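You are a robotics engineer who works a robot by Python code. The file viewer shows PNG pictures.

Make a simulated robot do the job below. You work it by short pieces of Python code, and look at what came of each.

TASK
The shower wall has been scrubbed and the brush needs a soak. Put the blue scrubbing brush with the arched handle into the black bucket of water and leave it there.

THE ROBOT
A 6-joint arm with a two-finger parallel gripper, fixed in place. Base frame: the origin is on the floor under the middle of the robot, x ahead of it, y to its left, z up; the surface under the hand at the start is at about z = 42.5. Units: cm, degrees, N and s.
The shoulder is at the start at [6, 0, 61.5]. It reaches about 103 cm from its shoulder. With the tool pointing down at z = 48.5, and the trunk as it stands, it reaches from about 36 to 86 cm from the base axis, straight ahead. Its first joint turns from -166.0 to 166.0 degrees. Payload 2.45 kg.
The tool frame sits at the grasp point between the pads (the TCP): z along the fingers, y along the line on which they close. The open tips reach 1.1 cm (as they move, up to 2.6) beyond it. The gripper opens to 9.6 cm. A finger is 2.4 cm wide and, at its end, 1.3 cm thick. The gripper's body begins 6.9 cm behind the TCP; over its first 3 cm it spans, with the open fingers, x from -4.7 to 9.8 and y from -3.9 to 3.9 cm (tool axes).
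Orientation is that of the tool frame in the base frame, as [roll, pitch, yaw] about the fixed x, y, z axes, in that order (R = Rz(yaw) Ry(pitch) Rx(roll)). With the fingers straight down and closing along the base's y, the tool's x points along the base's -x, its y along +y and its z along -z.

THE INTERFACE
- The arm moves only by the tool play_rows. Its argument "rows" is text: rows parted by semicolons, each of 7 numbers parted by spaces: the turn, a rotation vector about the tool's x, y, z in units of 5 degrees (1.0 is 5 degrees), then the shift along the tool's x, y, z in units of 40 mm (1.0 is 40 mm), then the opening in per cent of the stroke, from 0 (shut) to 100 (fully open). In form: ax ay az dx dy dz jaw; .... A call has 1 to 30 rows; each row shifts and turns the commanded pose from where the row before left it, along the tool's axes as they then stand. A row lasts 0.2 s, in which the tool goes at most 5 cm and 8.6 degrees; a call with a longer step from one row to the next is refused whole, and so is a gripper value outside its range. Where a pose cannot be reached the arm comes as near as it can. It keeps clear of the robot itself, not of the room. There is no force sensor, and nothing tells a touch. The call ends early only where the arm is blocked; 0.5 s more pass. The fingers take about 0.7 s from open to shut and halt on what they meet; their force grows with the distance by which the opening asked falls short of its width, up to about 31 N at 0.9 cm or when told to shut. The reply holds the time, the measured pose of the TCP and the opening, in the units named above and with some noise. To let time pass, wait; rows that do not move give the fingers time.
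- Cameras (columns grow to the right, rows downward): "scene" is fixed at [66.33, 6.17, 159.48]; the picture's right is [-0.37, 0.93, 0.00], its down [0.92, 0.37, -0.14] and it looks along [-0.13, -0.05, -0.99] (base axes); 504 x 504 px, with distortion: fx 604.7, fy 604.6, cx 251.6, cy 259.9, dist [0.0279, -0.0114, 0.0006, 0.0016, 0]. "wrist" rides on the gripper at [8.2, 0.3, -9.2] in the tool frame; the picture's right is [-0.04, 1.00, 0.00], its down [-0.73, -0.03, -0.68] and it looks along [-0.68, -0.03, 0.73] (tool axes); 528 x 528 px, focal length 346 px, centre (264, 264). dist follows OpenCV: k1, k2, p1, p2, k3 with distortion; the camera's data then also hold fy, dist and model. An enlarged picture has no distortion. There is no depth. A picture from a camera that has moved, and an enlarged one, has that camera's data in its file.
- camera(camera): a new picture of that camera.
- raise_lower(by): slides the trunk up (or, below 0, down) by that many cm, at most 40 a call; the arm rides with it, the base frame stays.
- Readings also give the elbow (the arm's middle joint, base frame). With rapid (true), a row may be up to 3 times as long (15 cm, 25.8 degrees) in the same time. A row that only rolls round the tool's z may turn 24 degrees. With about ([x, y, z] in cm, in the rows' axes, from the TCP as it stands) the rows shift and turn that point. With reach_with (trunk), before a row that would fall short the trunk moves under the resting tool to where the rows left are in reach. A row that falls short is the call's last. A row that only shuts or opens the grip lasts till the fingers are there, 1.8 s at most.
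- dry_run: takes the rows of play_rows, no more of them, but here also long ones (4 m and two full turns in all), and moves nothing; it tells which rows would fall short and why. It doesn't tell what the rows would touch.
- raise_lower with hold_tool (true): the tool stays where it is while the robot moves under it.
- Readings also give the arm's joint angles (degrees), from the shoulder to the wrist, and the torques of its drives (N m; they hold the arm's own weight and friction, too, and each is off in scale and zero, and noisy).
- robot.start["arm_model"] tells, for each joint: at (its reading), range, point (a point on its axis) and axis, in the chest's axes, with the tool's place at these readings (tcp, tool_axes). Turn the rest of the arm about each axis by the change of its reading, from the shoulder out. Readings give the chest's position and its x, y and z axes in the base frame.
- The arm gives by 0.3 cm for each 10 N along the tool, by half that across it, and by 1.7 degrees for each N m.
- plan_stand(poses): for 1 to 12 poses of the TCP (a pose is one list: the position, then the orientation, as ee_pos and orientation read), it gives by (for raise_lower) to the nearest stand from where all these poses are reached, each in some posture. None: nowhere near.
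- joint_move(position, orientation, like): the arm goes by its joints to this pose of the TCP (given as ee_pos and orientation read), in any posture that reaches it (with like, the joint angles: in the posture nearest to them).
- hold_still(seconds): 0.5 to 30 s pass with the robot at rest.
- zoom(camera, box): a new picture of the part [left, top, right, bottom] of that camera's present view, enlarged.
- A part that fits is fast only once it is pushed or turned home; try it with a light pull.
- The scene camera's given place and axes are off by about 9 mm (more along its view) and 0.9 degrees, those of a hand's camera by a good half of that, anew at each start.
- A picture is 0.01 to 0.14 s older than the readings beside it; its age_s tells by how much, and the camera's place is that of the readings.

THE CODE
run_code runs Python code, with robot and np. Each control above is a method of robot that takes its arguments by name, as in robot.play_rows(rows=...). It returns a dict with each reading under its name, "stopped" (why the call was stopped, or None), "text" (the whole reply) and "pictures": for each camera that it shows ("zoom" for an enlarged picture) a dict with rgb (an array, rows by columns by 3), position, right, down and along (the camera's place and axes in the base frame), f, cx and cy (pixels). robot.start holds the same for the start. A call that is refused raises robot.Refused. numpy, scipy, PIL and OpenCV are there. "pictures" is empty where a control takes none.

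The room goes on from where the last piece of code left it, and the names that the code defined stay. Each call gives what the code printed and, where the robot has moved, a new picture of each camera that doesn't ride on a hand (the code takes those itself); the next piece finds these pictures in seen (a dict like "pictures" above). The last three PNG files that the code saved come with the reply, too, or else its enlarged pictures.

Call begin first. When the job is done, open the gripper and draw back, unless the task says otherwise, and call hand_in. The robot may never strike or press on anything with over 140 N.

Request:
begin()

```text
The code runs in /workdir/runs/start0.
t: 0.0
ee_pos: [41.61, 18.65, 100.01]
orientation: [179.9, 0.0, 179.8]
gripper_width: 9.63
joint angles: [-27.5, 3.8, 0.0, 61.7, 0.0, 114.4, 27.5]
joint torques: [0.68, -13.08, 0.29, -8.65, 0.14, -0.11, -0.03]
elbow: [12.08, 2.95, 102.83]
trunk travel left (down, up): [-15.0, 0.0]
chest position: [-0.03, 0.02, 61.53]
chest axes: [[1.0, -0.0002, 0.0], [0.0002, 1.0, -0.0002], [0.0, 0.0002, 1.0]]
at 0 s; pictures: scene
```

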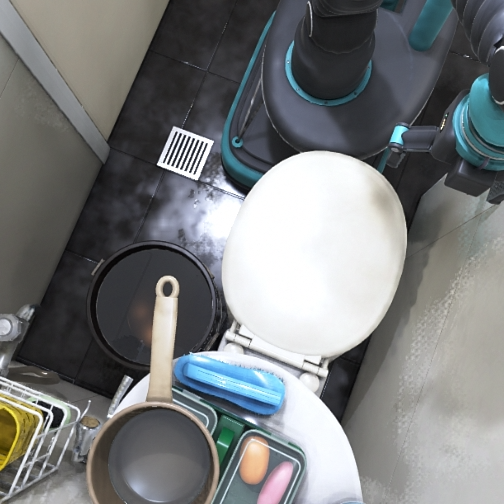

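```python
print({k:v for k,v in robot.start.items() if k not in ('pictures',)})
from PIL import Image
r=robot.camera(camera='wrist')
p=r['pictures']['wrist']
print({k:v for k,v in p.items() if k!='rgb'})
Image.fromarray(p['rgb']).save('w0.png')
z=robot.zoom(camera='scene',box=[70,230,330,490])
print({k:v for k,v in z['pictures']['zoom'].items() if k!='rgb'})
Image.fromarray(z['pictures']['zoom']['rgb']).save('z0.png')
z=robot.zoom(camera='scene',box=[160,320,300,460])
Image.fromarray(z['pictures']['zoom']['rgb']).save('z1.png')
```

```text
{'stopped': None, 'text': 't: 0.0\nee_pos: [41.61, 18.65, 100.01]\norientation: [179.9, 0.0, 179.8]\ngripper_width: 9.63\njoint angles: [-27.5, 3.8, 0.0, 61.7, 0.0, 114.4, 27.5]\njoint torques: [0.68, -13.08, 0.29, -8.65, 0.14, -0.11, -0.03]\nelbow: [12.08, 2.95, 102.83]\ntrunk travel left (down, up): [-15.0, 0.0]\nchest position: [-0.03, 0.02, 61.53]\nchest axes: [[1.0, -0.0002, 0.0], [0.0002, 1.0, -0.0002], [0.0, 0.0002, 1.0]]', 't': 0.0, 'ee_pos': [41.61, 18.65, 100.01], 'orientation': [179.9, 0.0, 179.8], 'gripper_width': 9.63, 'joint angles': [-27.5, 3.8, 0.0, 61.7, 0.0, 114.4, 27.5], 'joint torques': [0.68, -13.08, 0.29, -8.65, 0.14, -0.11, -0.03], 'elbow': [12.08, 2.95, 102.83], 'trunk travel left (down, up)': [-15.0, 0.0], 'chest position': [-0.03, 0.02, 61.53], 'chest axes': [[1.0, -0.0002, 0.0], [0.0002, 1.0, -0.0002], [0.0, 0.0002, 1.0]], 'arm_model': {'at': [-27.49, 3.84, 0.0, 61.73, -0.01, 114.36, 27.53], 'range': [[-164.0, 164.0], [-84.0, 118.0], [0.0, 0.0], [2.0, 147.0], [-164.0, 164.0], [-115.0, 115.0], [-172.0, 172.0]], 'point': [[6.0, -0.01, -17.49], [6.0, -0.01, 0.01], [6.74, 0.37, 12.46], [12.01, 3.11, 41.25], [20.46, 7.51, 49.98], [41.55, 18.49, 60.78], [41.56, 18.49, 53.78]], 'axis': [[0.0, 0.0002, -1.0], [-0.4616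, 0.8871, 0.0001], [0.0, 0.0, 0.0], [-0.4616, 0.8871, 0.0001], [0.8076, 0.4202, 0.4137], [-0.4616, 0.8871, -0.0001], [0.0012, 0.0005, -1.0]], 'slides': [False, False, False, False, False, False, False], 'tcp': [41.58, 18.5, 38.62], 'tool_axes': [[-1.0, 0.0008, -0.0012], [0.0008, 1.0, 0.0005], [0.0012, 0.0005, -1.0]]}}
{'position': array([ 33.42,  19.01, 109.47]), 'right': array([ 4.150e-02,  9.992e-01, -2.000e-04]), 'down': array([ 0.7326, -0.0303,  0.68  ]), 'along': array([ 0.6794, -0.0284, -0.7332]), 'f': 346.3, 'cx': 264.0, 'cy': 264.0, 'age_s': 0.028}
{'position': array([ 66.33,   6.17, 159.48]), 'right': array([-0.3703,  0.9289,  0.    ]), 'down': array([ 0.9201,  0.3668, -0.1375]), 'along': array([-0.1277, -0.0509, -0.9905]), 'f': 1173.3, 'cx': 351.9, 'cy': 58.7, 'age_s': 0.046}
at 0 s; pictures: w0.png, z0.png, z1.png
```

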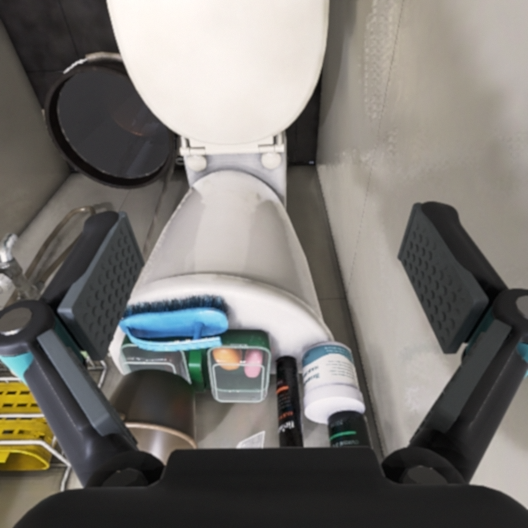

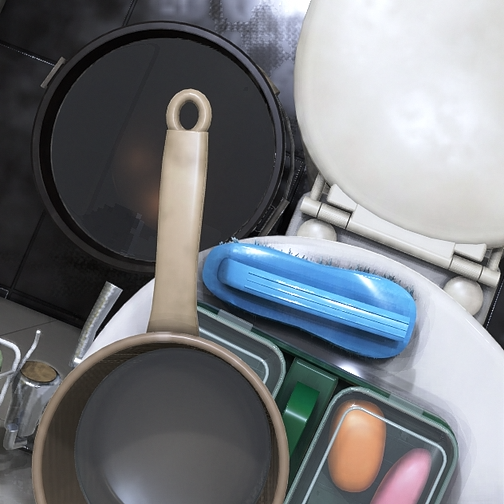

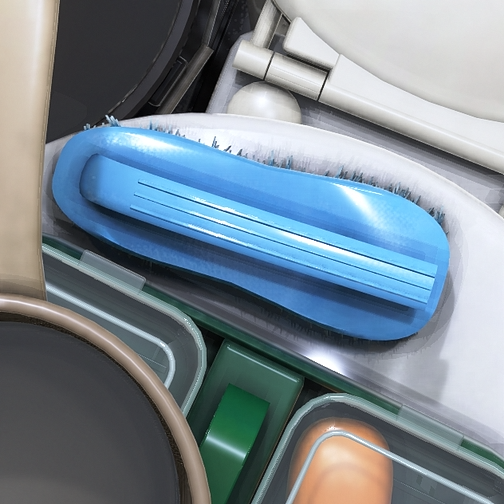

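```python
import cv2
from scipy.spatial.transform import Rotation as Rot
def ray(p,u,v):
    if p.get('dist') is not None:
        K=np.array([[p['f'],0,p['cx']],[0,p.get('fy',p['f']),p['cy']],[0,0,1]])
        x,y=cv2.undistortPoints(np.array([[[u,v]]],float),K,np.array(p['dist'],float))[0,0]
    else:
        x=(u-p['cx'])/p['f'];y=(v-p['cy'])/p['f']
    d=np.array(p['along'])+x*np.array(p['right'])+y*np.array(p['down'])
    return np.array(p['position'],float),d/np.linalg.norm(d)
def tri(*obs):
    A=np.zeros((3,3));b=np.zeros(3);rs=[ray(*o) for o in obs]
    for o,d in rs:
        M=np.eye(3)-np.outer(d,d);A+=M;b+=M@o
    X=np.linalg.solve(A,b)
    return X.round(2),[round(float(np.linalg.norm(np.cross(X-o,d))),2) for o,d in rs]
def atz(p,u,v,z):
    o,d=ray(p,u,v);return (o+d*(z-o[2])/d[2]).round(2)
def proj(p,X):
    d=np.array(X,float)-p['position'];w=d@p['along']
    return np.array([p['cx']+p['f']*(d@p['right'])/w,p['cy']+p['f']*(d@p['down'])/w]).round(1)
def save(p,n): Image.fromarray(p['rgb']).save(n)
def zoom(cam,box,n=None):
    q=robot.zoom(camera=cam,box=box)['pictures']['zoom']
    if n: save(q,n)
    return q
W0=p
S0=robot.camera(camera='scene')['pictures']['scene']
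print({k:v for k,v in S0.items() if k!='rgb'})
Z1=z['pictures']['zoom']
WZ1=zoom('wrist',[100,270,280,450],'wz1.png')
WZ2=zoom('wrist',[30,30,210,210],'wz2.png')
print(tri((S0,254,460),(W0,228,357)))
print(tri((S0,276,485),(W0,253,362)))
print(tri((S0,230,382),(W0,175,328)))
print(tri((S0,156,308),(W0,113,120)))
```

```text
{'position': array([ 66.33,   6.17, 159.48]), 'right': array([-0.3703,  0.9289,  0.    ]), 'down': array([ 0.9201,  0.3668, -0.1375]), 'along': array([-0.1277, -0.0509, -0.9905]), 'f': 604.7, 'cx': 251.6, 'cy': 259.9, 'fy': 604.6, 'dist': array([ 0.0279, -0.0114,  0.0006,  0.0016,  0.    ]), 'model': 'radial', 'age_s': 0.046}
(array([79.63, 11.68, 80.32]), [0.11, 0.11])
(array([81.43, 15.38, 80.17]), [0.1, 0.1])
(array([71.8 ,  5.27, 80.51]), [0.13, 0.13])
(array([ 65.67, -18.74,  20.84]), [1.97, 1.97])
at 0 s; pictures: wz1.png, wz2.png
```

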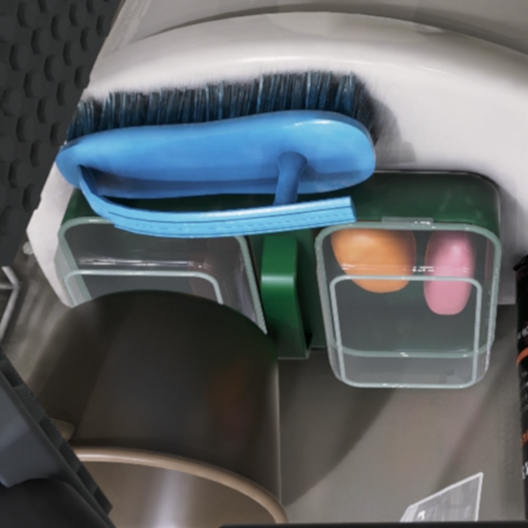

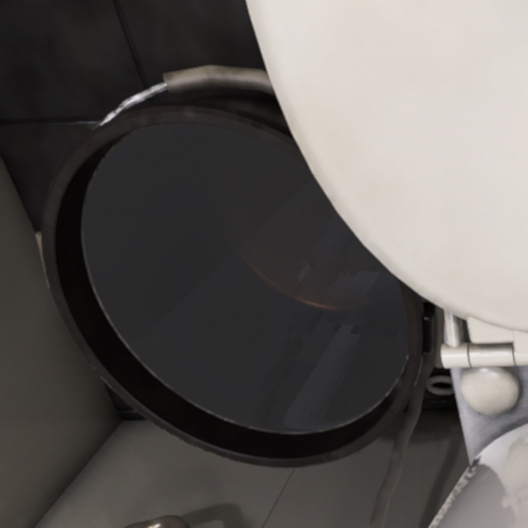

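```python
cur={'pos':np.array(robot.start['ee_pos']),'R':Rot.from_euler('xyz',robot.start['orientation'],degrees=True),'jaw':100}
def upd(r):
    cur['pos']=np.array(r['ee_pos']);cur['R']=Rot.from_euler('xyz',r['orientation'],degrees=True);cur['r']=r
def E(*a): return Rot.from_euler('xyz',a,degrees=True)
def mkrows(p0,R0,p1,R1,jaw,step=2.5,astep=5):
    p1=np.array(p1,float);p0=np.array(p0,float)
    rv=(R0.inv()*R1).as_rotvec()
    n=int(max(1,np.ceil(np.linalg.norm(p1-p0)/step),np.ceil(np.degrees(np.linalg.norm(rv))/astep)))
    rows=[]
    for i in range(n):
        Ri=R0*Rot.from_rotvec(rv*i/n)
        d=Ri.inv().apply((p1-p0)/n)/4
        a=np.degrees(rv/n)/5
        rows.append(' '.join('%.4f'%x for x in [*a,*d])+' %.1f'%jaw)
    return rows
def show(r):
    print({k:r[k] for k in ['t','ee_pos','orientation','gripper_width','joint angles','joint torques','elbow','stopped'] if k in r})
def move(p1,R1=None,jaw=None,step=2.5,astep=5,dry=False,quiet=False):
    if R1 is None:R1=cur['R']
    if jaw is None:jaw=cur['jaw']
    rows=mkrows(cur['pos'],cur['R'],p1,R1,jaw,step,astep)
    if dry:
        print(robot.dry_run(rows=';'.join(rows[:30]))['text']);return
    cur['jaw']=jaw
    for i in range(0,len(rows),30):
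        r=robot.play_rows(rows=';'.join(rows[i:i+30]));upd(r)
        if r['stopped']: print('STOPPED',r['text']);break
    if not quiet: show(r)
    return r
def wrist(n=None):
    q=robot.camera(camera='wrist')['pictures']['wrist']
    if n: save(q,n)
    return q
DOWN=E(180,0,180)
r=move([48,10,108],DOWN)
print(r['text'])
W1=wrist('w1.png')
```

```text
{'t': 0.6, 'ee_pos': [42.1, 17.73, 100.79], 'orientation': [179.8, 0.0, 179.9], 'gripper_width': 9.63, 'joint angles': [-26.1, 4.5, 0.0, 59.9, 0.1, 115.5, 26.1], 'joint torques': [-0.31, -13.05, 0.29, -8.49, -0.05, -0.02, 0.07], 'elbow': [12.59, 3.37, 102.77], 'stopped': None}
t: 0.6
ee_pos: [42.1, 17.73, 100.79]
orientation: [179.8, 0.0, 179.9]
gripper_width: 9.63
joint angles: [-26.1, 4.5, 0.0, 59.9, 0.1, 115.5, 26.1]
joint torques: [-0.31, -13.05, 0.29, -8.49, -0.05, -0.02, 0.07]
elbow: [12.59, 3.37, 102.77]
out of reach, approached as far as the arm can: row 1 (row 1: joint 5 at its end (1 is at the shoulder); short by 1.0 cm and 0.0 degrees)
joints allow a turn about the tool's z of: [140.0, -190.0]
trunk travel left (down, up): [-15.0, 0.0]
chest position: [-0.03, 0.02, 61.53]
chest axes: [[1.0, 0.0, 0.0], [0.0, 1.0, -0.0001], [0.0, 0.0001, 1.0]]
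at 1 s; pictures: scene, w1.png
```

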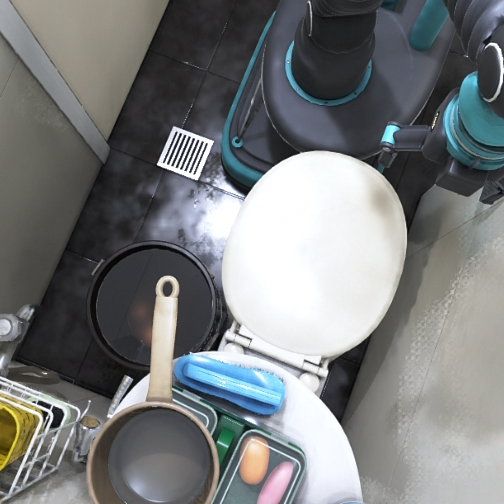

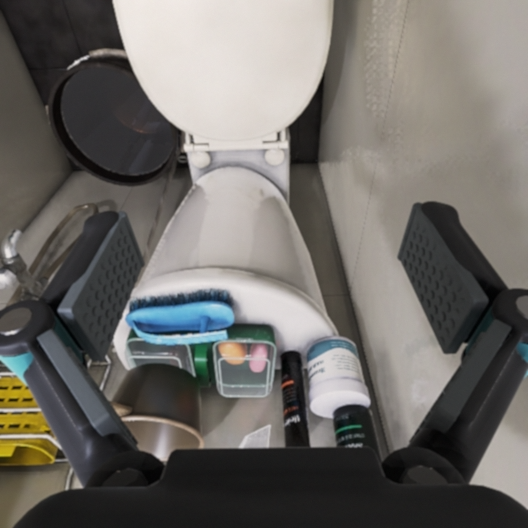

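```python
def tilt(a): return Rot.from_euler('y',-a,degrees=True)*DOWN
r=move([50,3,96],tilt(12))
W2=wrist('w2.png')
print({k:v for k,v in W2.items() if k!='rgb'})
```

```text
{'t': 2.4, 'ee_pos': [50.42, 3.0, 96.04], 'orientation': [179.7, 11.9, -179.8], 'gripper_width': 9.63, 'joint angles': [-4.1, 0.2, 0.0, 73.7, -0.6, 94.2, 3.8], 'joint torques': [-0.33, -12.7, 0.84, -9.55, -0.1, -0.38, 0.03], 'elbow': [10.17, 0.24, 103.2], 'stopped': None}
{'position': array([ 40.43,   3.24, 103.37]), 'right': array([0.0351, 0.9993, 0.0102]), 'down': array([ 0.5769, -0.0287,  0.8163]), 'along': array([ 0.8161, -0.0227, -0.5774]), 'f': 346.3, 'cx': 264.0, 'cy': 264.0, 'age_s': 0.029}
at 2 s; pictures: scene, w2.png
```

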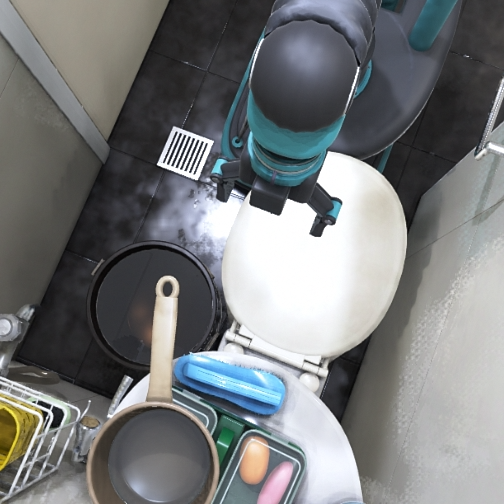

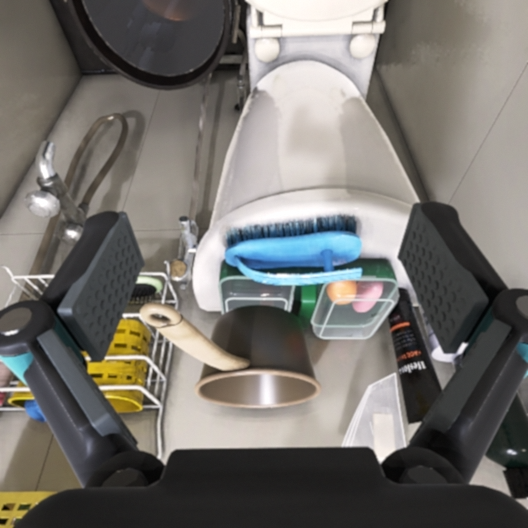

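```python
WZ3=zoom('wrist',[210,175,380,345],'wz3.png')
WZ4=zoom('wrist',[125,240,335,450],'wz4.png')
SZ2=zoom('scene',[140,260,300,420],'sz2.png')
print(tri((S0,168,287),(W2,158,316)))
```

```text
(array([63.85, -5.22, 91.34]), [0.26, 0.26])
at 2 s; pictures: wz3.png, wz4.png, sz2.png
```

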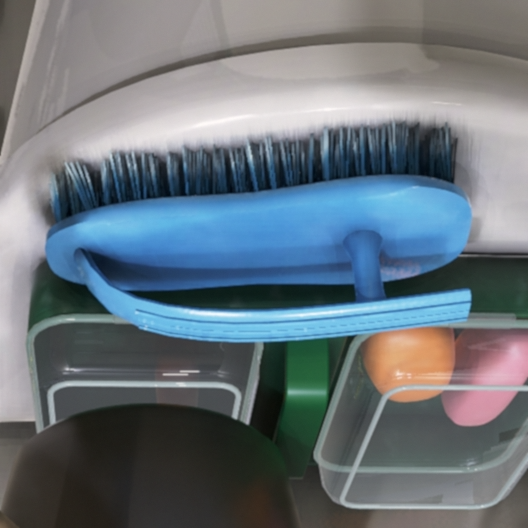

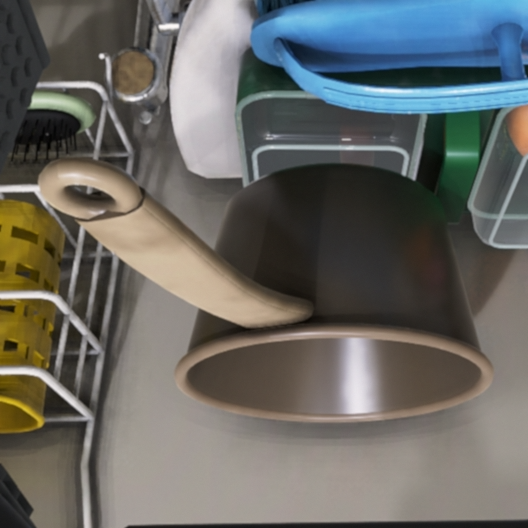

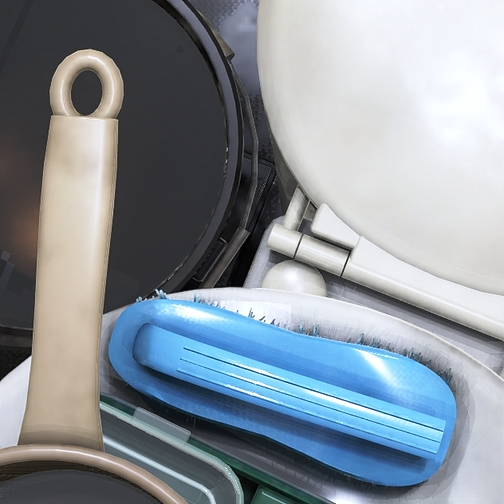

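```python
print('handle end front',tri((SZ2,445,421),(WZ3,471,291),(WZ1,352,198)), tri((WZ3,471,291),(WZ1,352,198)))
print('handle end back',tri((SZ2,437,457),(WZ3,469,320),(WZ1,356,221)))
print('groove start',tri((SZ2,181,358),(WZ3,137,319)))
print('post base',tri((WZ3,362,240),(WZ1,292,160)))
print('body right end',tri((SZ2,456,420),(WZ3,471,215)))
print('body left end',tri((SZ2,109,345),(WZ3,47,250)))
print('box tab R',tri((Z1,432,416),(WZ1,401,221)))
print('dipper hole',tri((SZ2,86,91),(WZ4,88,192)))
print('dipper handle root',tri((SZ2,62,445),(WZ4,280,322)))
for z in (91,92,93,94):
    print(z,[atz(S0,*q,z) for q in [(87,468),(219,468),(153,402),(200,421)]],[atz(WZ4,*q,z) for q in [(176,372),(493,372),(335,324),(335,422)]])
for z in (74,75,76,77):
    print(z,atz(WZ3,440,125,z),atz(WZ1,350,75,z))
for u,v in [(445,421),(437,457),(183,340),(176,378),(300,381),(290,415)]:
    print(atz(SZ2,u,v,82.5))
```

```text
handle end front (array([70.43, 12.04, 83.21]), [0.28, 0.48, 0.25]) (array([68.95, 12.08, 84.17]), [0.06, 0.06])
handle end back (array([71.78, 12.17, 83.5 ]), [0.26, 0.51, 0.34])
groove start (array([72.24,  1.25, 82.66]), [0.0, 0.0])
post base (array([69.73,  9.02, 81.47]), [0.09, 0.09])
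body right end (array([70.51, 12.79, 79.86]), [0.32, 0.32])
body left end (array([73.15, -2.12, 78.83]), [0.14, 0.14])
box tab R (array([75.55, 13.52, 81.04]), [0.19, 0.19])
dipper hole (array([64.06, -5.19, 91.27]), [0.22, 0.22])
dipper handle root (array([75.88, -0.83, 91.42]), [0.08, 0.08])
91 [array([85.33, -5.53, 91.  ]), array([80.04,  7.81, 91.  ]), array([76.27, -1.61, 91.  ]), array([76.23,  4.  , 91.  ])] [array([84.18, -6.76, 91.  ]), array([85.31,  8.99, 91.  ]), array([77.51,  1.44, 91.  ]), array([95.17,  0.58, 91.  ])]
92 [array([85.06, -5.36, 92.  ]), array([79.84,  7.78, 92.  ]), array([76.12, -1.49, 92.  ]), array([76.09,  4.03, 92.  ])] [array([80.64, -5.95, 92.  ]), array([81.68,  8.52, 92.  ]), array([74.52,  1.59, 92.  ]), array([90.75,  0.8 , 92.  ])]
93 [array([84.78, -5.19, 93.  ]), array([79.64,  7.76, 93.  ]), array([75.98, -1.38, 93.  ]), array([75.94,  4.06, 93.  ])] [array([77.11, -5.14, 93.  ]), array([78.05,  8.06, 93.  ]), array([71.52,  1.73, 93.  ]), array([86.32,  1.01, 93.  ])]
94 [array([84.5 , -5.02, 94.  ]), array([79.44,  7.74, 94.  ]), array([75.83, -1.27, 94.  ]), array([75.8 ,  4.09, 94.  ])] [array([73.57, -4.33, 94.  ]), array([74.43,  7.59, 94.  ]), array([68.52,  1.88, 94.  ]), array([81.9 ,  1.23, 94.  ])]
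74 [72.1  13.22 74.  ] [72.57 10.55 74.  ]
75 [71.02 12.88 75.  ] [71.47 10.79 75.  ]
76 [69.94 12.54 76.  ] [70.36 11.02 76.  ]
77 [68.87 12.2  77.  ] [69.26 11.26 77.  ]
[70.66 11.88 82.5 ]
[72.07 12.1  82.5 ]
[71.58  1.05 82.5 ]
[73.05  1.35 82.5 ]
[71.34  5.97 82.5 ]
[72.71  6.1  82.5 ]
at 2 s; pictures: none, as the robot has not moved
```

```python
r=move([45,-15,82],DOWN)
r=move([45,-18,66],DOWN)
W3=wrist('w3.png')
SZ3=zoom('scene',[70,225,240,395],'sz3.png')
```

```text
{'t': 4.8, 'ee_pos': [44.48, -14.99, 82.01], 'orientation': [-180.0, 0.4, 180.0], 'gripper_width': 9.63, 'joint angles': [21.2, -2.0, 0.0, 96.5, 0.2, 85.0, -21.2], 'joint torques': [-0.12, -11.83, 0.04, -10.52, 0.09, -0.07, -0.02], 'elbow': [8.41, -1.31, 103.34], 'stopped': None}
{'t': 6.8, 'ee_pos': [45.4, -18.2, 66.17], 'orientation': [-179.8, 0.0, -179.9], 'gripper_width': 9.63, 'joint angles': [24.8, 4.7, 0.0, 112.9, -0.3, 62.3, -24.6], 'joint torques': [-0.24, -13.94, -0.01, -9.72, 0.05, -0.24, -0.04], 'elbow': [13.05, -3.44, 102.66], 'stopped': None}
at 7 s; pictures: scene, w3.png, sz3.png
```

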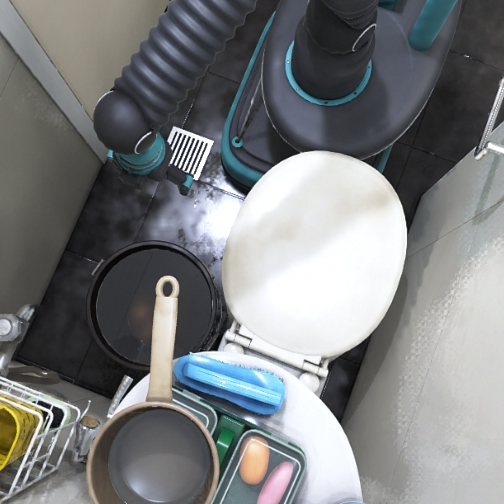

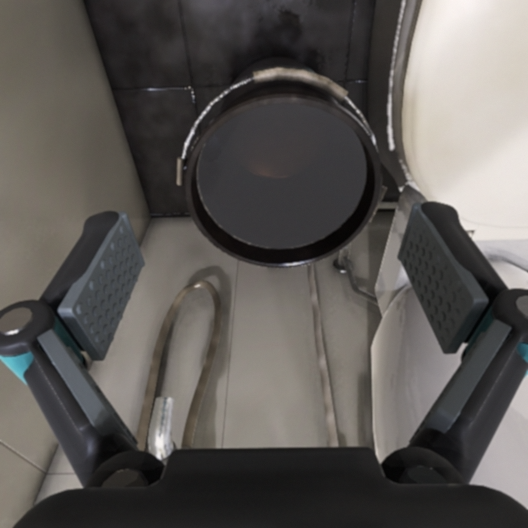

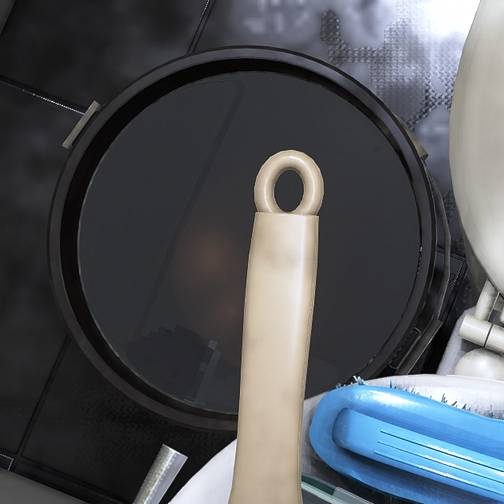

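```python
WZ5=zoom('wrist',[170,55,400,285],'wz5.png')
for i in range(3):
    r=robot.hold_still(seconds=0.5);print(r['ee_pos'],r['orientation'])
upd(r)
print(r['text'])
```

```text
[45.44, -18.19, 66.15] [-179.8, -0.3, 180.0]
[45.44, -18.19, 66.15] [-179.8, -0.3, 180.0]
[45.43, -18.19, 66.16] [-179.8, -0.3, 180.0]
t: 8.3
ee_pos: [45.43, -18.19, 66.16]
orientation: [-179.8, -0.3, 180.0]
gripper_width: 9.63
joint angles: [24.6, 4.8, 0.0, 112.8, -0.4, 62.5, -24.5]
joint torques: [0.14, -14.17, 0.25, -9.64, -0.04, -0.03, 0.02]
elbow: [12.82, -3.36, 102.63]
trunk travel left (down, up): [-15.0, 0.0]
chest position: [-0.03, 0.01, 61.53]
chest axes: [[1.0, 0.0, 0.0], [0.0, 1.0, 0.0], [0.0, 0.0, 1.0]]
at 8 s; pictures: scene, wz5.png
```

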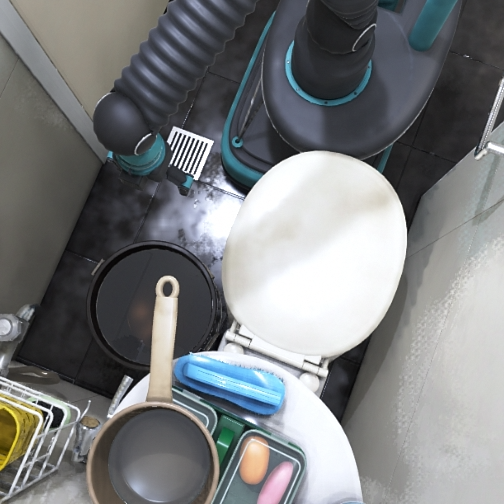

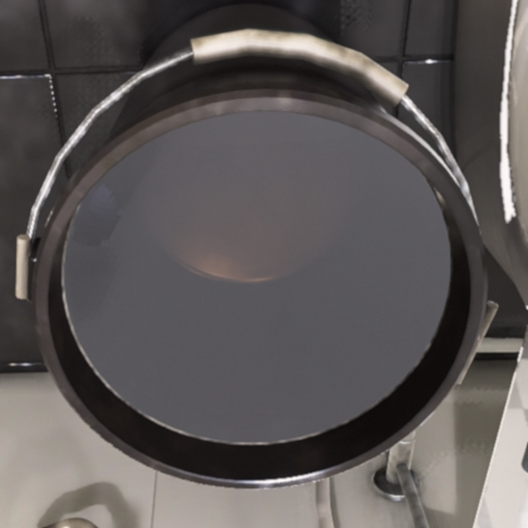

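```python
from scipy.optimize import least_squares
def fitc(obs,x0):
    def f(x):
        res=[]
        for q,pts in obs:
            for u,v in pts:
                o,d=ray(q,u,v);P=o+d*(x[2]-o[2])/d[2]
                res.append(np.hypot(P[0]-x[0],P[1]-x[1])-x[3])
        return res
    s=least_squares(f,x0);return s.x.round(2),np.round(s.fun,2)
rimS=[(48,240),(245,46),(437,240),(105,103),(380,100),(104,375),(200,426)]
rimW=[(34,295),(487,285),(270,90),(270,488),(100,424),(430,420),(100,152),(420,138)]
print(fitc([(SZ3,rimS),(WZ5,rimW)],[63,-18,28,14]))
watS=[(78,245),(250,71),(421,245),(128,122),(372,120),(130,368),(200,407)]
watW=[(62,280),(452,260),(260,443),(120,403),(400,385)]
print(fitc([(SZ3,watS),(WZ5,watW)],[63,-18,24,13]))
def pose(p,R): return [*p,*R.as_euler('xyz',degrees=True)]
def G(yaw,lean=0,tl=0):
    # tool down, tool x along base yaw angle; lean about tool y
    R=Rot.from_euler('z',yaw-180,degrees=True)*DOWN*Rot.from_euler('y',lean,degrees=True)
    return Rot.from_euler('y',-tl,degrees=True)*R
for l in (0,-20,20):
    print(l,G(95,l).as_matrix().round(2).T)
print(robot.plan_stand(poses=[pose([72,7,83],G(95,-20)),pose([72,7,90],G(95,-20)),pose([62,-19,28],G(95))])['text'])
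```

```text
(array([ 66.13, -16.37,  29.24,  14.55]), array([ 0.14, -0.71, -1.02, -0.04, -1.05, -0.1 , -0.42,  0.39,  0.5 ,
        0.58,  0.23, -0.44,  0.59,  0.57,  0.78]))
(array([ 66.46, -16.63,  25.97,  12.95]), array([ 0.02, -0.26, -0.43,  0.04, -0.42, -0.03, -0.17,  0.44,  0.91,
       -0.51,  0.16,  0.26]))
0 [[-0.09  1.    0.  ]
 [ 1.    0.09  0.  ]
 [ 0.    0.   -1.  ]]
-20 [[-0.08  0.94 -0.34]
 [ 1.    0.09  0.  ]
 [ 0.03 -0.34 -0.94]]
20 [[-0.08  0.94  0.34]
 [ 1.    0.09  0.  ]
 [-0.03  0.34 -0.94]]
by: None
at 8 s; pictures: scene
```

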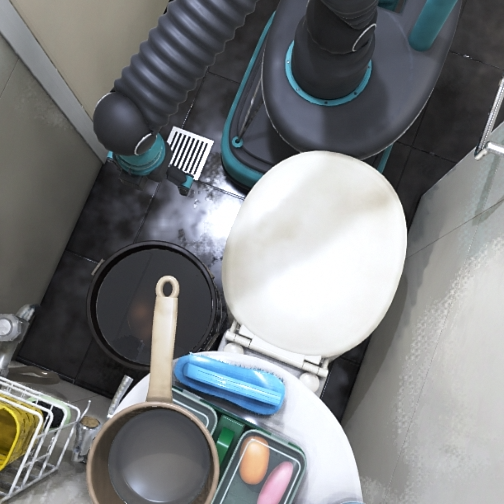

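```python
am=robot.start['arm_model']
idx=[0,1,3,4,5,6]
q0=np.array(am['at']);PT=np.array(am['point']);AX=np.array(am['axis']);RG=np.array(am['range'])
chest=np.array([-0.03,0.02,61.53])
def fk(q,pts=False):
    R=Rot.identity();t=np.zeros(3);P=[]
    for j in idx:
        P.append(R.apply(PT[j])+t+chest)
        Rj=Rot.from_rotvec(AX[j]/np.linalg.norm(AX[j])*np.radians(q[j]-q0[j]))
        t=R.apply(PT[j]-Rj.apply(PT[j]))+t;R=R*Rj
    p=R.apply(am['tcp'])+t+chest
    Rt=R*Rot.from_matrix(np.array(am['tool_axes']).T)
    return (p,Rt,np.array(P)) if pts else (p,Rt)
def ik(p,R,qi=None):
    if qi is None: qi=cur['r']['joint angles']
    qi=np.array(qi,float)
    def f(x):
        q=np.zeros(7);q[idx]=x;pp,RR=fk(q)
        return np.r_[pp-p,np.degrees((RR*R.inv()).as_rotvec())*0.5]
    x0=np.clip(qi[idx],RG[idx,0]+.1,RG[idx,1]-.1)
    s=least_squares(f,x0,bounds=(RG[idx,0],RG[idx,1]));q=np.zeros(7);q[idx]=s.x
    return q.round(1),round(float(np.linalg.norm(s.fun)),2)
print(fk(cur['r']['joint angles'])[0],cur['pos'])
for p_ in ([72,7,83],[72,7,90],[66,10,92]):
  for l in (0,-20):
    for tl in (0,10,20):
        print(p_,l,tl,ik(np.array(p_),G(95,l,tl),[0,20,0,50,0,100,90]))
for l in (0,-20):
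    for tl in (0,10,20):
        q,e=ik(np.array([66,-17,29]),G(95,l,tl),[20,40,0,90,0,50,90]);print(l,tl,q,e,fk(q,True)[2].round(0).tolist())
```

```text
[ 45.29961742 -18.14018393  66.2547104 ] [ 45.43 -18.19  66.16]
[72, 7, 83] 0 0 (array([ -6. ,  42.7,   0. ,  29.2,  -0. , 108.1,  91. ]), 0.0)
[72, 7, 83] 0 10 (array([-6.4, 31.7,  0. , 49.2, -1.1, 89.1, 91.3]), 0.0)
[72, 7, 83] 0 20 (array([-6.8, 24.2,  0. , 62.8, -2.4, 73.1, 92.1]), 0.0)
[72, 7, 83] -20 0 (array([-12.5,  42.7,   0. ,  31.3, -20.8, 107.6,  91.5]), 0.0)
[72, 7, 83] -20 10 (array([-13.3,  32.8,   0. ,  49.5, -22.1,  90.8,  98.4]), 0.0)
[72, 7, 83] -20 20 (array([-14. ,  26. ,   0. ,  62.3, -25.3,  76.7, 105.2]), 0.0)
[72, 7, 90] 0 0 (array([ -6. ,  43.6,   0. ,  18.1,  -0. , 115. ,  91. ]), 2.75)
[72, 7, 90] 0 10 (array([ -6.4,  42.6,   0. ,  18. ,  -1.2, 109.5,  90.9]), 0.0)
[72, 7, 90] 0 20 (array([-6.8, 28. ,  0. , 46. , -2.3, 86.1, 91.6]), 0.0)
[72, 7, 90] -20 0 (array([-12.7,  44.5,   0. ,  18.3, -22.8, 115. ,  87.1]), 2.46)
[72, 7, 90] -20 10 (array([-13.3,  42. ,   0. ,  21.7, -23.3, 108. ,  91.1]), 0.0)
[72, 7, 90] -20 20 (array([-14. ,  29.4,   0. ,  46. , -24.5,  88.3,  99.7]), 0.0)
[66, 10, 92] 0 0 (array([ -9.5,  35.3,   0. ,  28.6,  -0. , 115. ,  94.4]), 0.84)
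[66, 10, 92] 0 10 (array([-10.1,  26.9,   0. ,  42.9,  -1.8, 100.3,  94.6]), 0.0)
[66, 10, 92] 0 20 (array([-10.8,  18.6,   0. ,  57.4,  -3.7,  84.3,  95.5]), 0.0)
[66, 10, 92] -20 0 (array([-16.5,  35.6,   0. ,  30.4, -22.1, 115. ,  92. ]), 0.97)
[66, 10, 92] -20 10 (array([-17.5,  28.6,   0. ,  42.5, -23.1, 102.8,  97.8]), 0.0)
[66, 10, 92] -20 20 (array([-18.6,  20.9,   0. ,  56.4, -25.7,  88.6, 104.5]), 0.0)
0 0 [15.8 57.6  0.  87.8 -0.  34.7 69.2] 0.0 [[6.0, 0.0, 44.0], [6.0, 0.0, 62.0], [42.0, -10.0, 80.0], [52.0, -13.0, 73.0], [66.0, -17.0, 51.0], [66.0, -17.0, 44.0]]
0 10 [16.8 54.8  0.  95.7  8.4 20.1 60.5] 0.0 [[6.0, 0.0, 44.0], [6.0, 0.0, 62.0], [41.0, -10.0, 82.0], [50.0, -13.0, 74.0], [62.0, -17.0, 51.0], [63.0, -17.0, 44.0]]
0 20 [ 18.   53.3   0.  102.5  50.    7.9  18.4] 0.0 [[6.0, 0.0, 44.0], [6.0, 0.0, 62.0], [40.0, -11.0, 83.0], [48.0, -14.0, 74.0], [58.0, -17.0, 50.0], [61.0, -17.0, 43.0]]
-20 0 [  9.1  57.    0.   92.3 -39.1  31.7 109.8] 0.0 [[6.0, 0.0, 44.0], [6.0, 0.0, 62.0], [43.0, -6.0, 81.0], [52.0, -7.0, 72.0], [65.0, -9.0, 50.0], [66.0, -12.0, 43.0]]
-20 10 [  9.6  54.8   0.   99.5 -59.8  20.6 132.9] 0.0 [[6.0, 0.0, 44.0], [6.0, 0.0, 62.0], [42.0, -6.0, 82.0], [51.0, -8.0, 73.0], [62.0, -9.0, 49.0], [63.0, -12.0, 43.0]]
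-20 20 [ 10.2  53.8   0.  104.6 -96.8  16.1 172. ] 0.68 [[6.0, 0.0, 44.0], [6.0, 0.0, 62.0], [41.0, -6.0, 83.0], [49.0, -8.0, 73.0], [59.0, -10.0, 49.0], [61.0, -12.0, 42.0]]
at 8 s; pictures: none, as the robot has not moved
```

```python
r=move([46,-8,86],tilt(5))
RG_=G(95,-15,8)
r=move([54,10,90],RG_,jaw=40)
r=robot.hold_still(seconds=0.5);upd(r);show(r)
W4=wrist('w4.png')
SZ4=zoom('scene',[200,170,400,370],'sz4.png')
```

```text
{'t': 10.6, 'ee_pos': [45.58, -7.79, 85.75], 'orientation': [-179.8, 5.1, 179.9], 'gripper_width': 9.63, 'joint angles': [11.5, -5.4, 0.0, 94.6, 0.8, 85.7, -11.4], 'joint torques': [0.73, -10.05, 0.17, -10.38, 0.08, -0.1, -0.01], 'elbow': [5.78, 0.28, 103.28], 'stopped': None}
{'t': 14.7, 'ee_pos': [54.05, 9.89, 90.17], 'orientation': [171.3, 16.0, 92.5], 'gripper_width': 3.86, 'joint angles': [-19.5, 7.9, 0.0, 74.3, -17.6, 93.7, 104.1], 'joint torques': [0.83, -15.65, 0.77, -10.19, -0.25, -0.15, -0.03], 'elbow': [15.03, 3.16, 102.19], 'stopped': None}
{'t': 15.2, 'ee_pos': [54.08, 9.89, 90.16], 'orientation': [171.4, 15.9, 92.6], 'gripper_width': 3.86, 'joint angles': [-19.4, 8.0, 0.0, 74.3, -17.6, 93.6, 104.0], 'joint torques': [0.1, -16.77, 0.1, -9.52, -0.42, -0.16, -0.04], 'elbow': [15.03, 3.16, 102.19], 'stopped': None}
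at 15 s; pictures: scene, w4.png, sz4.png
```

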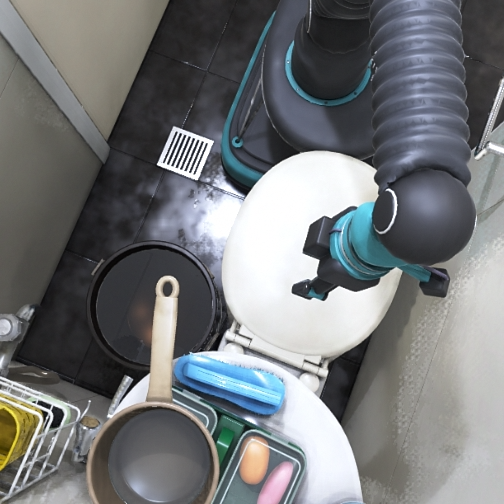

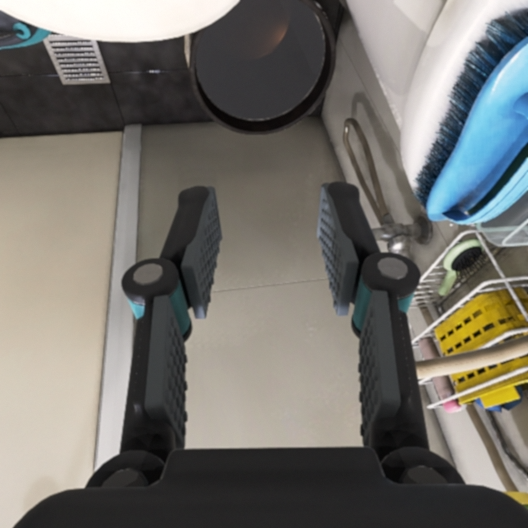

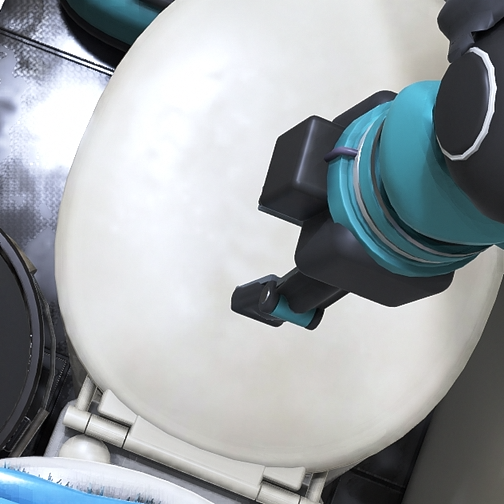

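```python
r=move([66,9.5,88.5],RG_,step=1.5)
r=robot.hold_still(seconds=0.5);upd(r);show(r)
W5=wrist('w5.png')
WZ6=zoom('wrist',[230,50,510,330],'wz6.png')
SZ5=zoom('scene',[150,270,370,490],'sz5.png')
```

```text
{'t': 17.5, 'ee_pos': [66.13, 9.64, 88.28], 'orientation': [171.8, 15.3, 93.0], 'gripper_width': 3.86, 'joint angles': [-14.9, 26.6, 0.0, 50.4, -16.7, 97.6, 97.8], 'joint torques': [-0.17, -25.3, 0.39, -9.51, -0.5, -0.25, 0.02], 'elbow': [27.59, 5.69, 97.05], 'stopped': None}
{'t': 18.0, 'ee_pos': [66.22, 9.47, 88.41], 'orientation': [171.8, 15.4, 92.9], 'gripper_width': 3.86, 'joint angles': [-14.9, 26.5, 0.0, 50.5, -16.7, 97.5, 97.8], 'joint torques': [0.06, -24.21, 0.53, -9.56, -0.43, -0.27, 0.03], 'elbow': [27.59, 5.69, 97.05], 'stopped': None}
at 18 s; pictures: scene, w5.png, wz6.png, sz5.png
```

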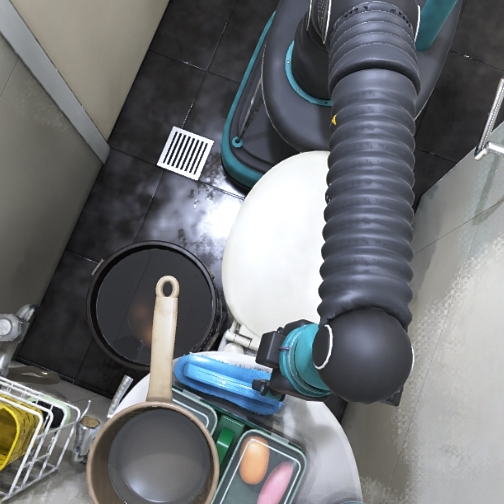

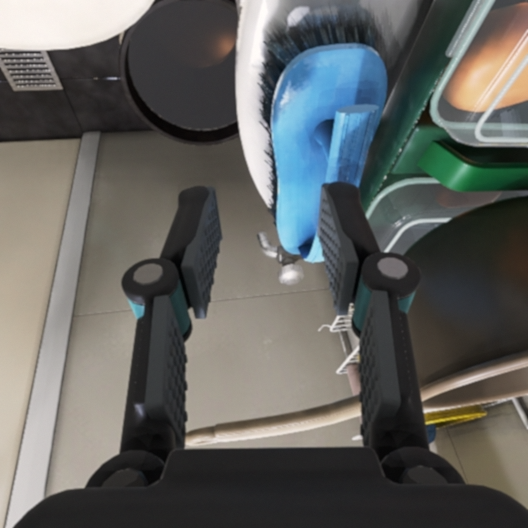

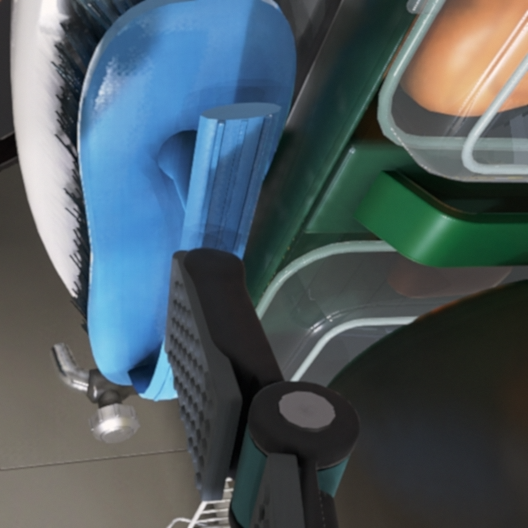

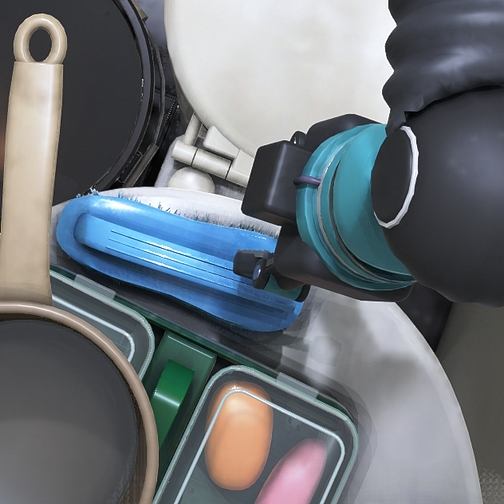

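```python
print('end front',tri((WZ6,200,116),(WZ3,471,296)),tri((WZ6,200,116),(SZ2,445,421)),tri((WZ6,200,116),(WZ1,352,201)))
print('end back',tri((WZ6,281,108),(WZ3,469,318)),tri((WZ6,281,108),(SZ2,437,457)),tri((WZ6,281,108),(WZ1,356,219)))
print('green handle front',tri((WZ6,385,172),(Z1,268,396)))
r=move([70.5,9,88],RG_,step=1.0)
r=robot.hold_still(seconds=0.5);upd(r);show(r)
W6=wrist('w6.png')
WZ7=zoom('wrist',[150,40,430,320],'wz7.png')
SZ6=zoom('scene',[150,300,350,500],'sz6.png')
```

```text
end front (array([69.38, 12.17, 84.03]), [0.03, 0.03]) (array([70.23, 11.65, 83.08]), [0.44, 0.44]) (array([69.47, 12.03, 83.99]), [0.06, 0.06])
end back (array([70.93, 12.35, 84.  ]), [0.15, 0.15]) (array([71.76, 11.87, 83.29]), [0.3, 0.3]) (array([71.31, 11.93, 83.66]), [0.04, 0.04])
green handle front (array([76.96,  8.02, 80.95]), [0.18, 0.18])
{'t': 19.6, 'ee_pos': [70.53, 9.0, 87.95], 'orientation': [171.8, 15.3, 93.0], 'gripper_width': 3.86, 'joint angles': [-13.5, 36.1, 0.0, 34.8, -16.8, 103.0, 94.6], 'joint torques': [0.3, -27.6, 0.01, -8.88, -0.36, -0.32, 0.03], 'elbow': [32.88, 6.53, 92.92], 'stopped': None}
{'t': 20.1, 'ee_pos': [70.53, 9.01, 87.95], 'orientation': [171.8, 15.3, 93.0], 'gripper_width': 3.86, 'joint angles': [-13.5, 36.0, 0.0, 34.9, -16.8, 102.9, 94.7], 'joint torques': [0.44, -27.93, 0.2, -9.18, -0.41, -0.26, 0.06], 'elbow': [32.87, 6.67, 92.91], 'stopped': None}
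at 20 s; pictures: scene, w6.png, wz7.png, sz6.png
```

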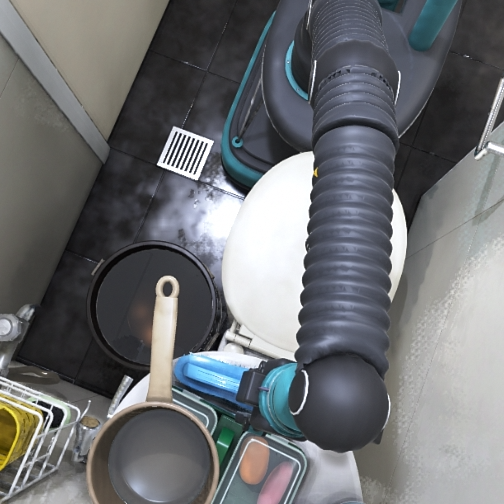

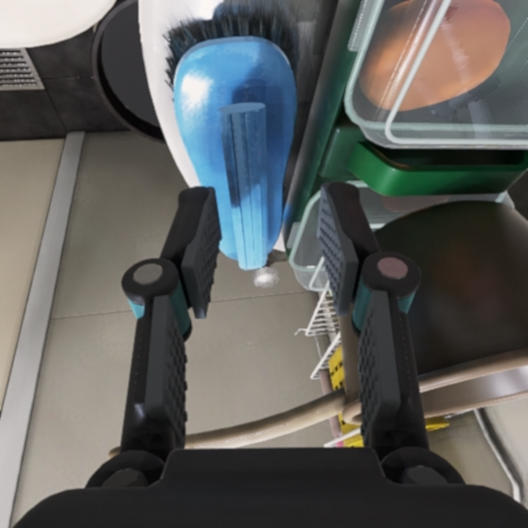

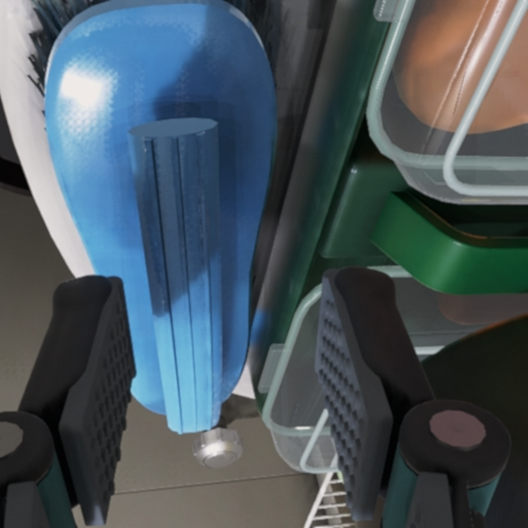

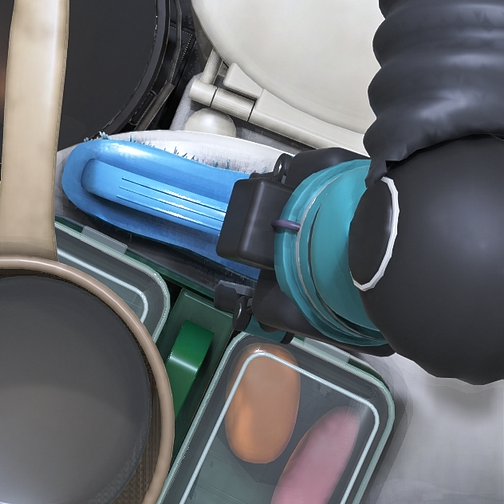

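```python
print('end L',tri((WZ6,200,116),(WZ7,130,132),(WZ3,471,296)),tri((WZ6,200,116),(WZ7,130,132)))
print('end R',tri((WZ6,281,108),(WZ7,218,123),(WZ3,469,318)),tri((WZ6,281,108),(WZ7,218,123)))
for z in (83.3,83.8):
    print(z,[atz(WZ7,u,v,z) for u,v in [(174,135),(184,250),(188,330),(191,400)]])
# top edge of the handle as seen from the front, on the handle's vertical plane
def onplane(q,u,v,P,n):
    o,d=ray(q,u,v);return (o+d*((np.array(P)-o)@n)/(d@n)).round(2)
n=np.array([np.cos(np.radians(5)),np.sin(np.radians(5)),0])
for u,v in [(470,305),(380,318),(300,325),(220,326),(140,319)]:
    print(onplane(WZ3,u,v,[70.2,12.2,84],n))
print('post base',tri((WZ3,347,241),(WZ6,160,155)))
print('tip proj',proj(W6,cur['pos']),proj(W6,cur['pos']+cur['R'].apply([0,0,2.4])),proj(W6,cur['pos']+cur['R'].apply([1.2,-1.93,2.4])),proj(W6,cur['pos']+cur['R'].apply([1.2,1.93,2.4])))
```

```text
end L (array([69.39, 12.18, 84.02]), [0.05, 0.03, 0.02]) (array([69.38, 12.22, 84.09]), [0.03, 0.03])
end R (array([70.95, 12.34, 84.  ]), [0.13, 0.04, 0.17]) (array([70.93, 12.42, 84.24]), [0.04, 0.04])
83.3 [array([70.26, 11.63, 83.3 ]), array([70.49,  8.68, 83.3 ]), array([70.63,  5.84, 83.3 ]), array([70.78,  2.49, 83.3 ])]
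83.8 [array([70.2 , 11.97, 83.8 ]), array([70.42,  9.15, 83.8 ]), array([70.56,  6.43, 83.8 ]), array([70.7 ,  3.22, 83.8 ])]
[70.19 12.34 83.82]
[70.45  9.4  84.06]
[70.67  6.77 84.1 ]
[70.91  4.13 83.91]
[71.14  1.42 83.38]
post base (array([70.06,  8.71, 80.93]), [0.19, 0.19])
tip proj [264.9 256. ] [264.7 217.3] [213.8 193.4] [313.6 189.9]
at 20 s; pictures: none, as the robot has not moved
```

```python
RG2=G(94.5,-15,4)
zt=RG2.apply([0,0,1])
H=np.array([70.45,6.3,83.8])
PG=H-0.8*zt
print(PG,ik(PG-2.5*zt,RG2))
r=move(PG-2.5*zt,RG2,step=0.7,astep=2)
r=move(PG,RG2,step=0.6)
r=robot.hold_still(seconds=0.5);upd(r);show(r)
W7=wrist('w7.png')
WZ8=zoom('wrist',[150,100,400,350],'wz8.png')
SZ7=zoom('scene',[150,300,350,500],'sz7.png')
```

```text
[70.37989054  6.50641695 84.56972508] (array([-11.7,  37.5,   0. ,  33.6, -16.4, 106.2,  92.7]), 0.0)
{'t': 21.2, 'ee_pos': [70.03, 7.2, 86.87], 'orientation': [175.6, 15.5, 93.2], 'gripper_width': 3.86, 'joint angles': [-11.8, 37.1, 0.0, 34.5, -16.6, 105.7, 93.1], 'joint torques': [0.12, -27.36, 0.34, -9.78, -0.43, -0.05, 0.03], 'elbow': [33.43, 5.78, 92.17], 'stopped': None}
{'t': 22.7, 'ee_pos': [70.5, 6.33, 84.68], 'orientation': [175.7, 15.1, 93.3], 'gripper_width': 3.86, 'joint angles': [-10.9, 35.1, 0.0, 41.5, -15.8, 100.8, 93.9], 'joint torques': [0.54, -27.35, 0.2, -9.77, -0.26, -0.2, -0.02], 'elbow': [32.77, 5.39, 93.2], 'stopped': None}
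{'t': 23.2, 'ee_pos': [70.49, 6.35, 84.68], 'orientation': [175.7, 15.1, 93.3], 'gripper_width': 3.86, 'joint angles': [-10.9, 35.1, 0.0, 41.5, -15.8, 100.8, 93.8], 'joint torques': [0.33, -26.77, 0.67, -9.89, -0.37, -0.14, -0.06], 'elbow': [32.77, 5.39, 93.2], 'stopped': None}
at 23 s; pictures: scene, w7.png, wz8.png, sz7.png
```

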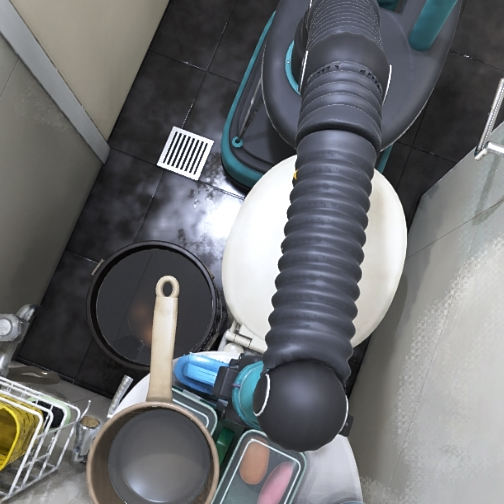

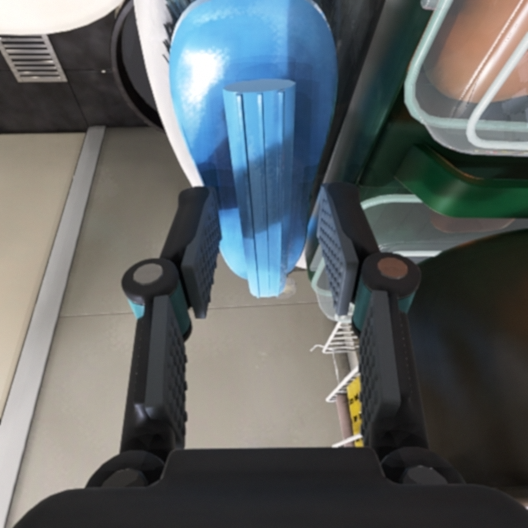

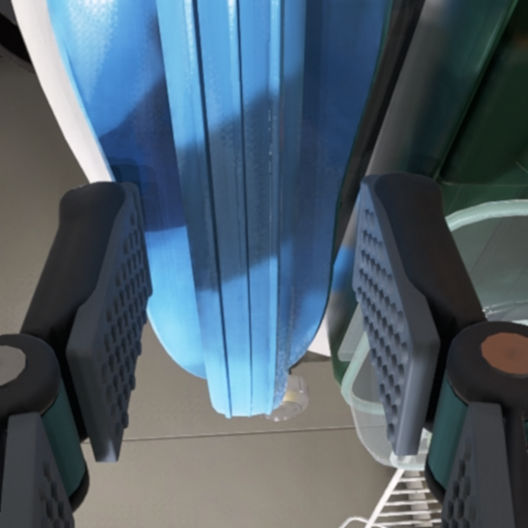

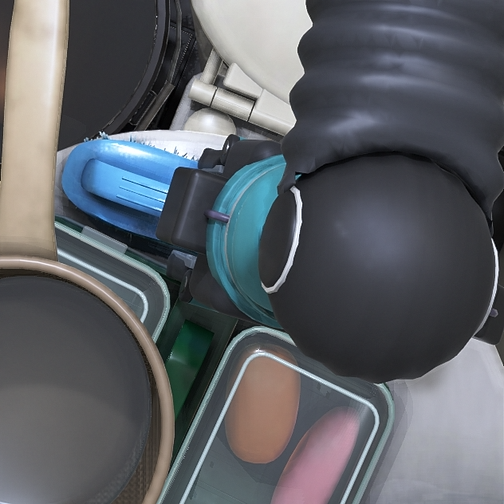

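```python
print(tri((W7,259,86),(WZ7,174,127),(WZ6,241,110)))
r=move(cur['pos']+np.array([-0.15,0,-0.15]),cur['R'])
r=robot.play_rows(rows='0 0 0 0 0 0 28;0 0 0 0 0 0 20;0 0 0 0 0 0 14;0 0 0 0 0 0 8;0 0 0 0 0 0 0;0 0 0 0 0 0 0');upd(r);show(r);cur['jaw']=0
W8=wrist('w8.png')
```

```text
(array([70.13, 12.39, 84.22]), [0.03, 0.02, 0.03])
{'t': 23.7, 'ee_pos': [70.27, 6.39, 84.5], 'orientation': [175.8, 15.1, 93.3], 'gripper_width': 3.86, 'joint angles': [-10.9, 34.6, 0.0, 42.6, -15.8, 100.1, 94.0], 'joint torques': [0.44, -26.63, 0.64, -9.94, -0.29, -0.23, -0.01], 'elbow': [32.59, 5.28, 93.56], 'stopped': None}
{'t': 26.1, 'ee_pos': [70.31, 6.42, 84.55], 'orientation': [175.8, 15.1, 93.3], 'gripper_width': 1.56, 'joint angles': [-11.0, 34.8, 0.0, 42.2, -15.8, 100.3, 94.0], 'joint torques': [-0.03, -26.8, 0.27, -9.71, -0.28, -0.18, -0.03], 'elbow': [32.59, 5.28, 93.56], 'stopped': None}
at 26 s; pictures: scene, w8.png
```

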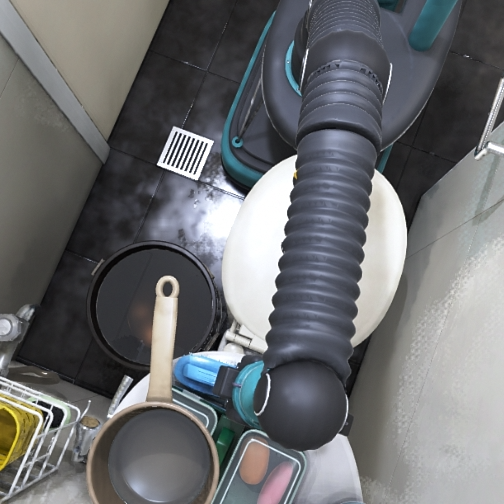

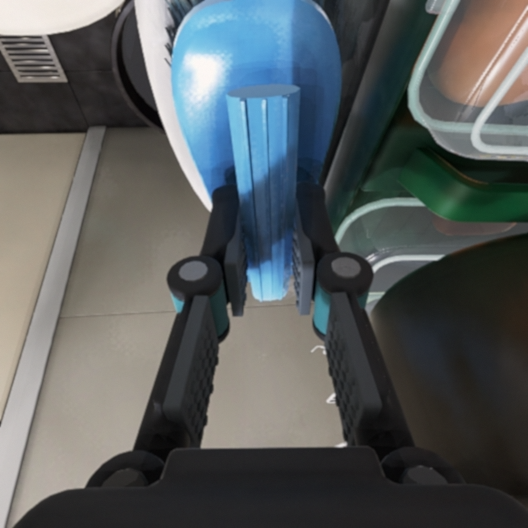

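```python
print(ik(cur['pos']+np.array([-0.8,0.5,2.5]),RG2))
r=move(cur['pos']+np.array([-0.8,0.5,2.5]),RG2,step=0.5)
W9=wrist('w9.png')
SZ8=zoom('scene',[150,300,350,500],'sz8.png')
```

```text
(array([-11.6,  35.5,   0. ,  37.1, -16.2, 104.8,  93.1]), 0.0)
{'t': 27.8, 'ee_pos': [69.55, 7.05, 86.99], 'orientation': [176.2, 15.3, 93.8], 'gripper_width': 1.56, 'joint angles': [-11.7, 35.8, 0.0, 36.6, -16.2, 105.4, 92.7], 'joint torques': [0.35, -27.95, 0.74, -9.43, -0.34, -0.25, -0.02], 'elbow': [32.95, 5.81, 92.87], 'stopped': None}
at 28 s; pictures: scene, w9.png, sz8.png
```

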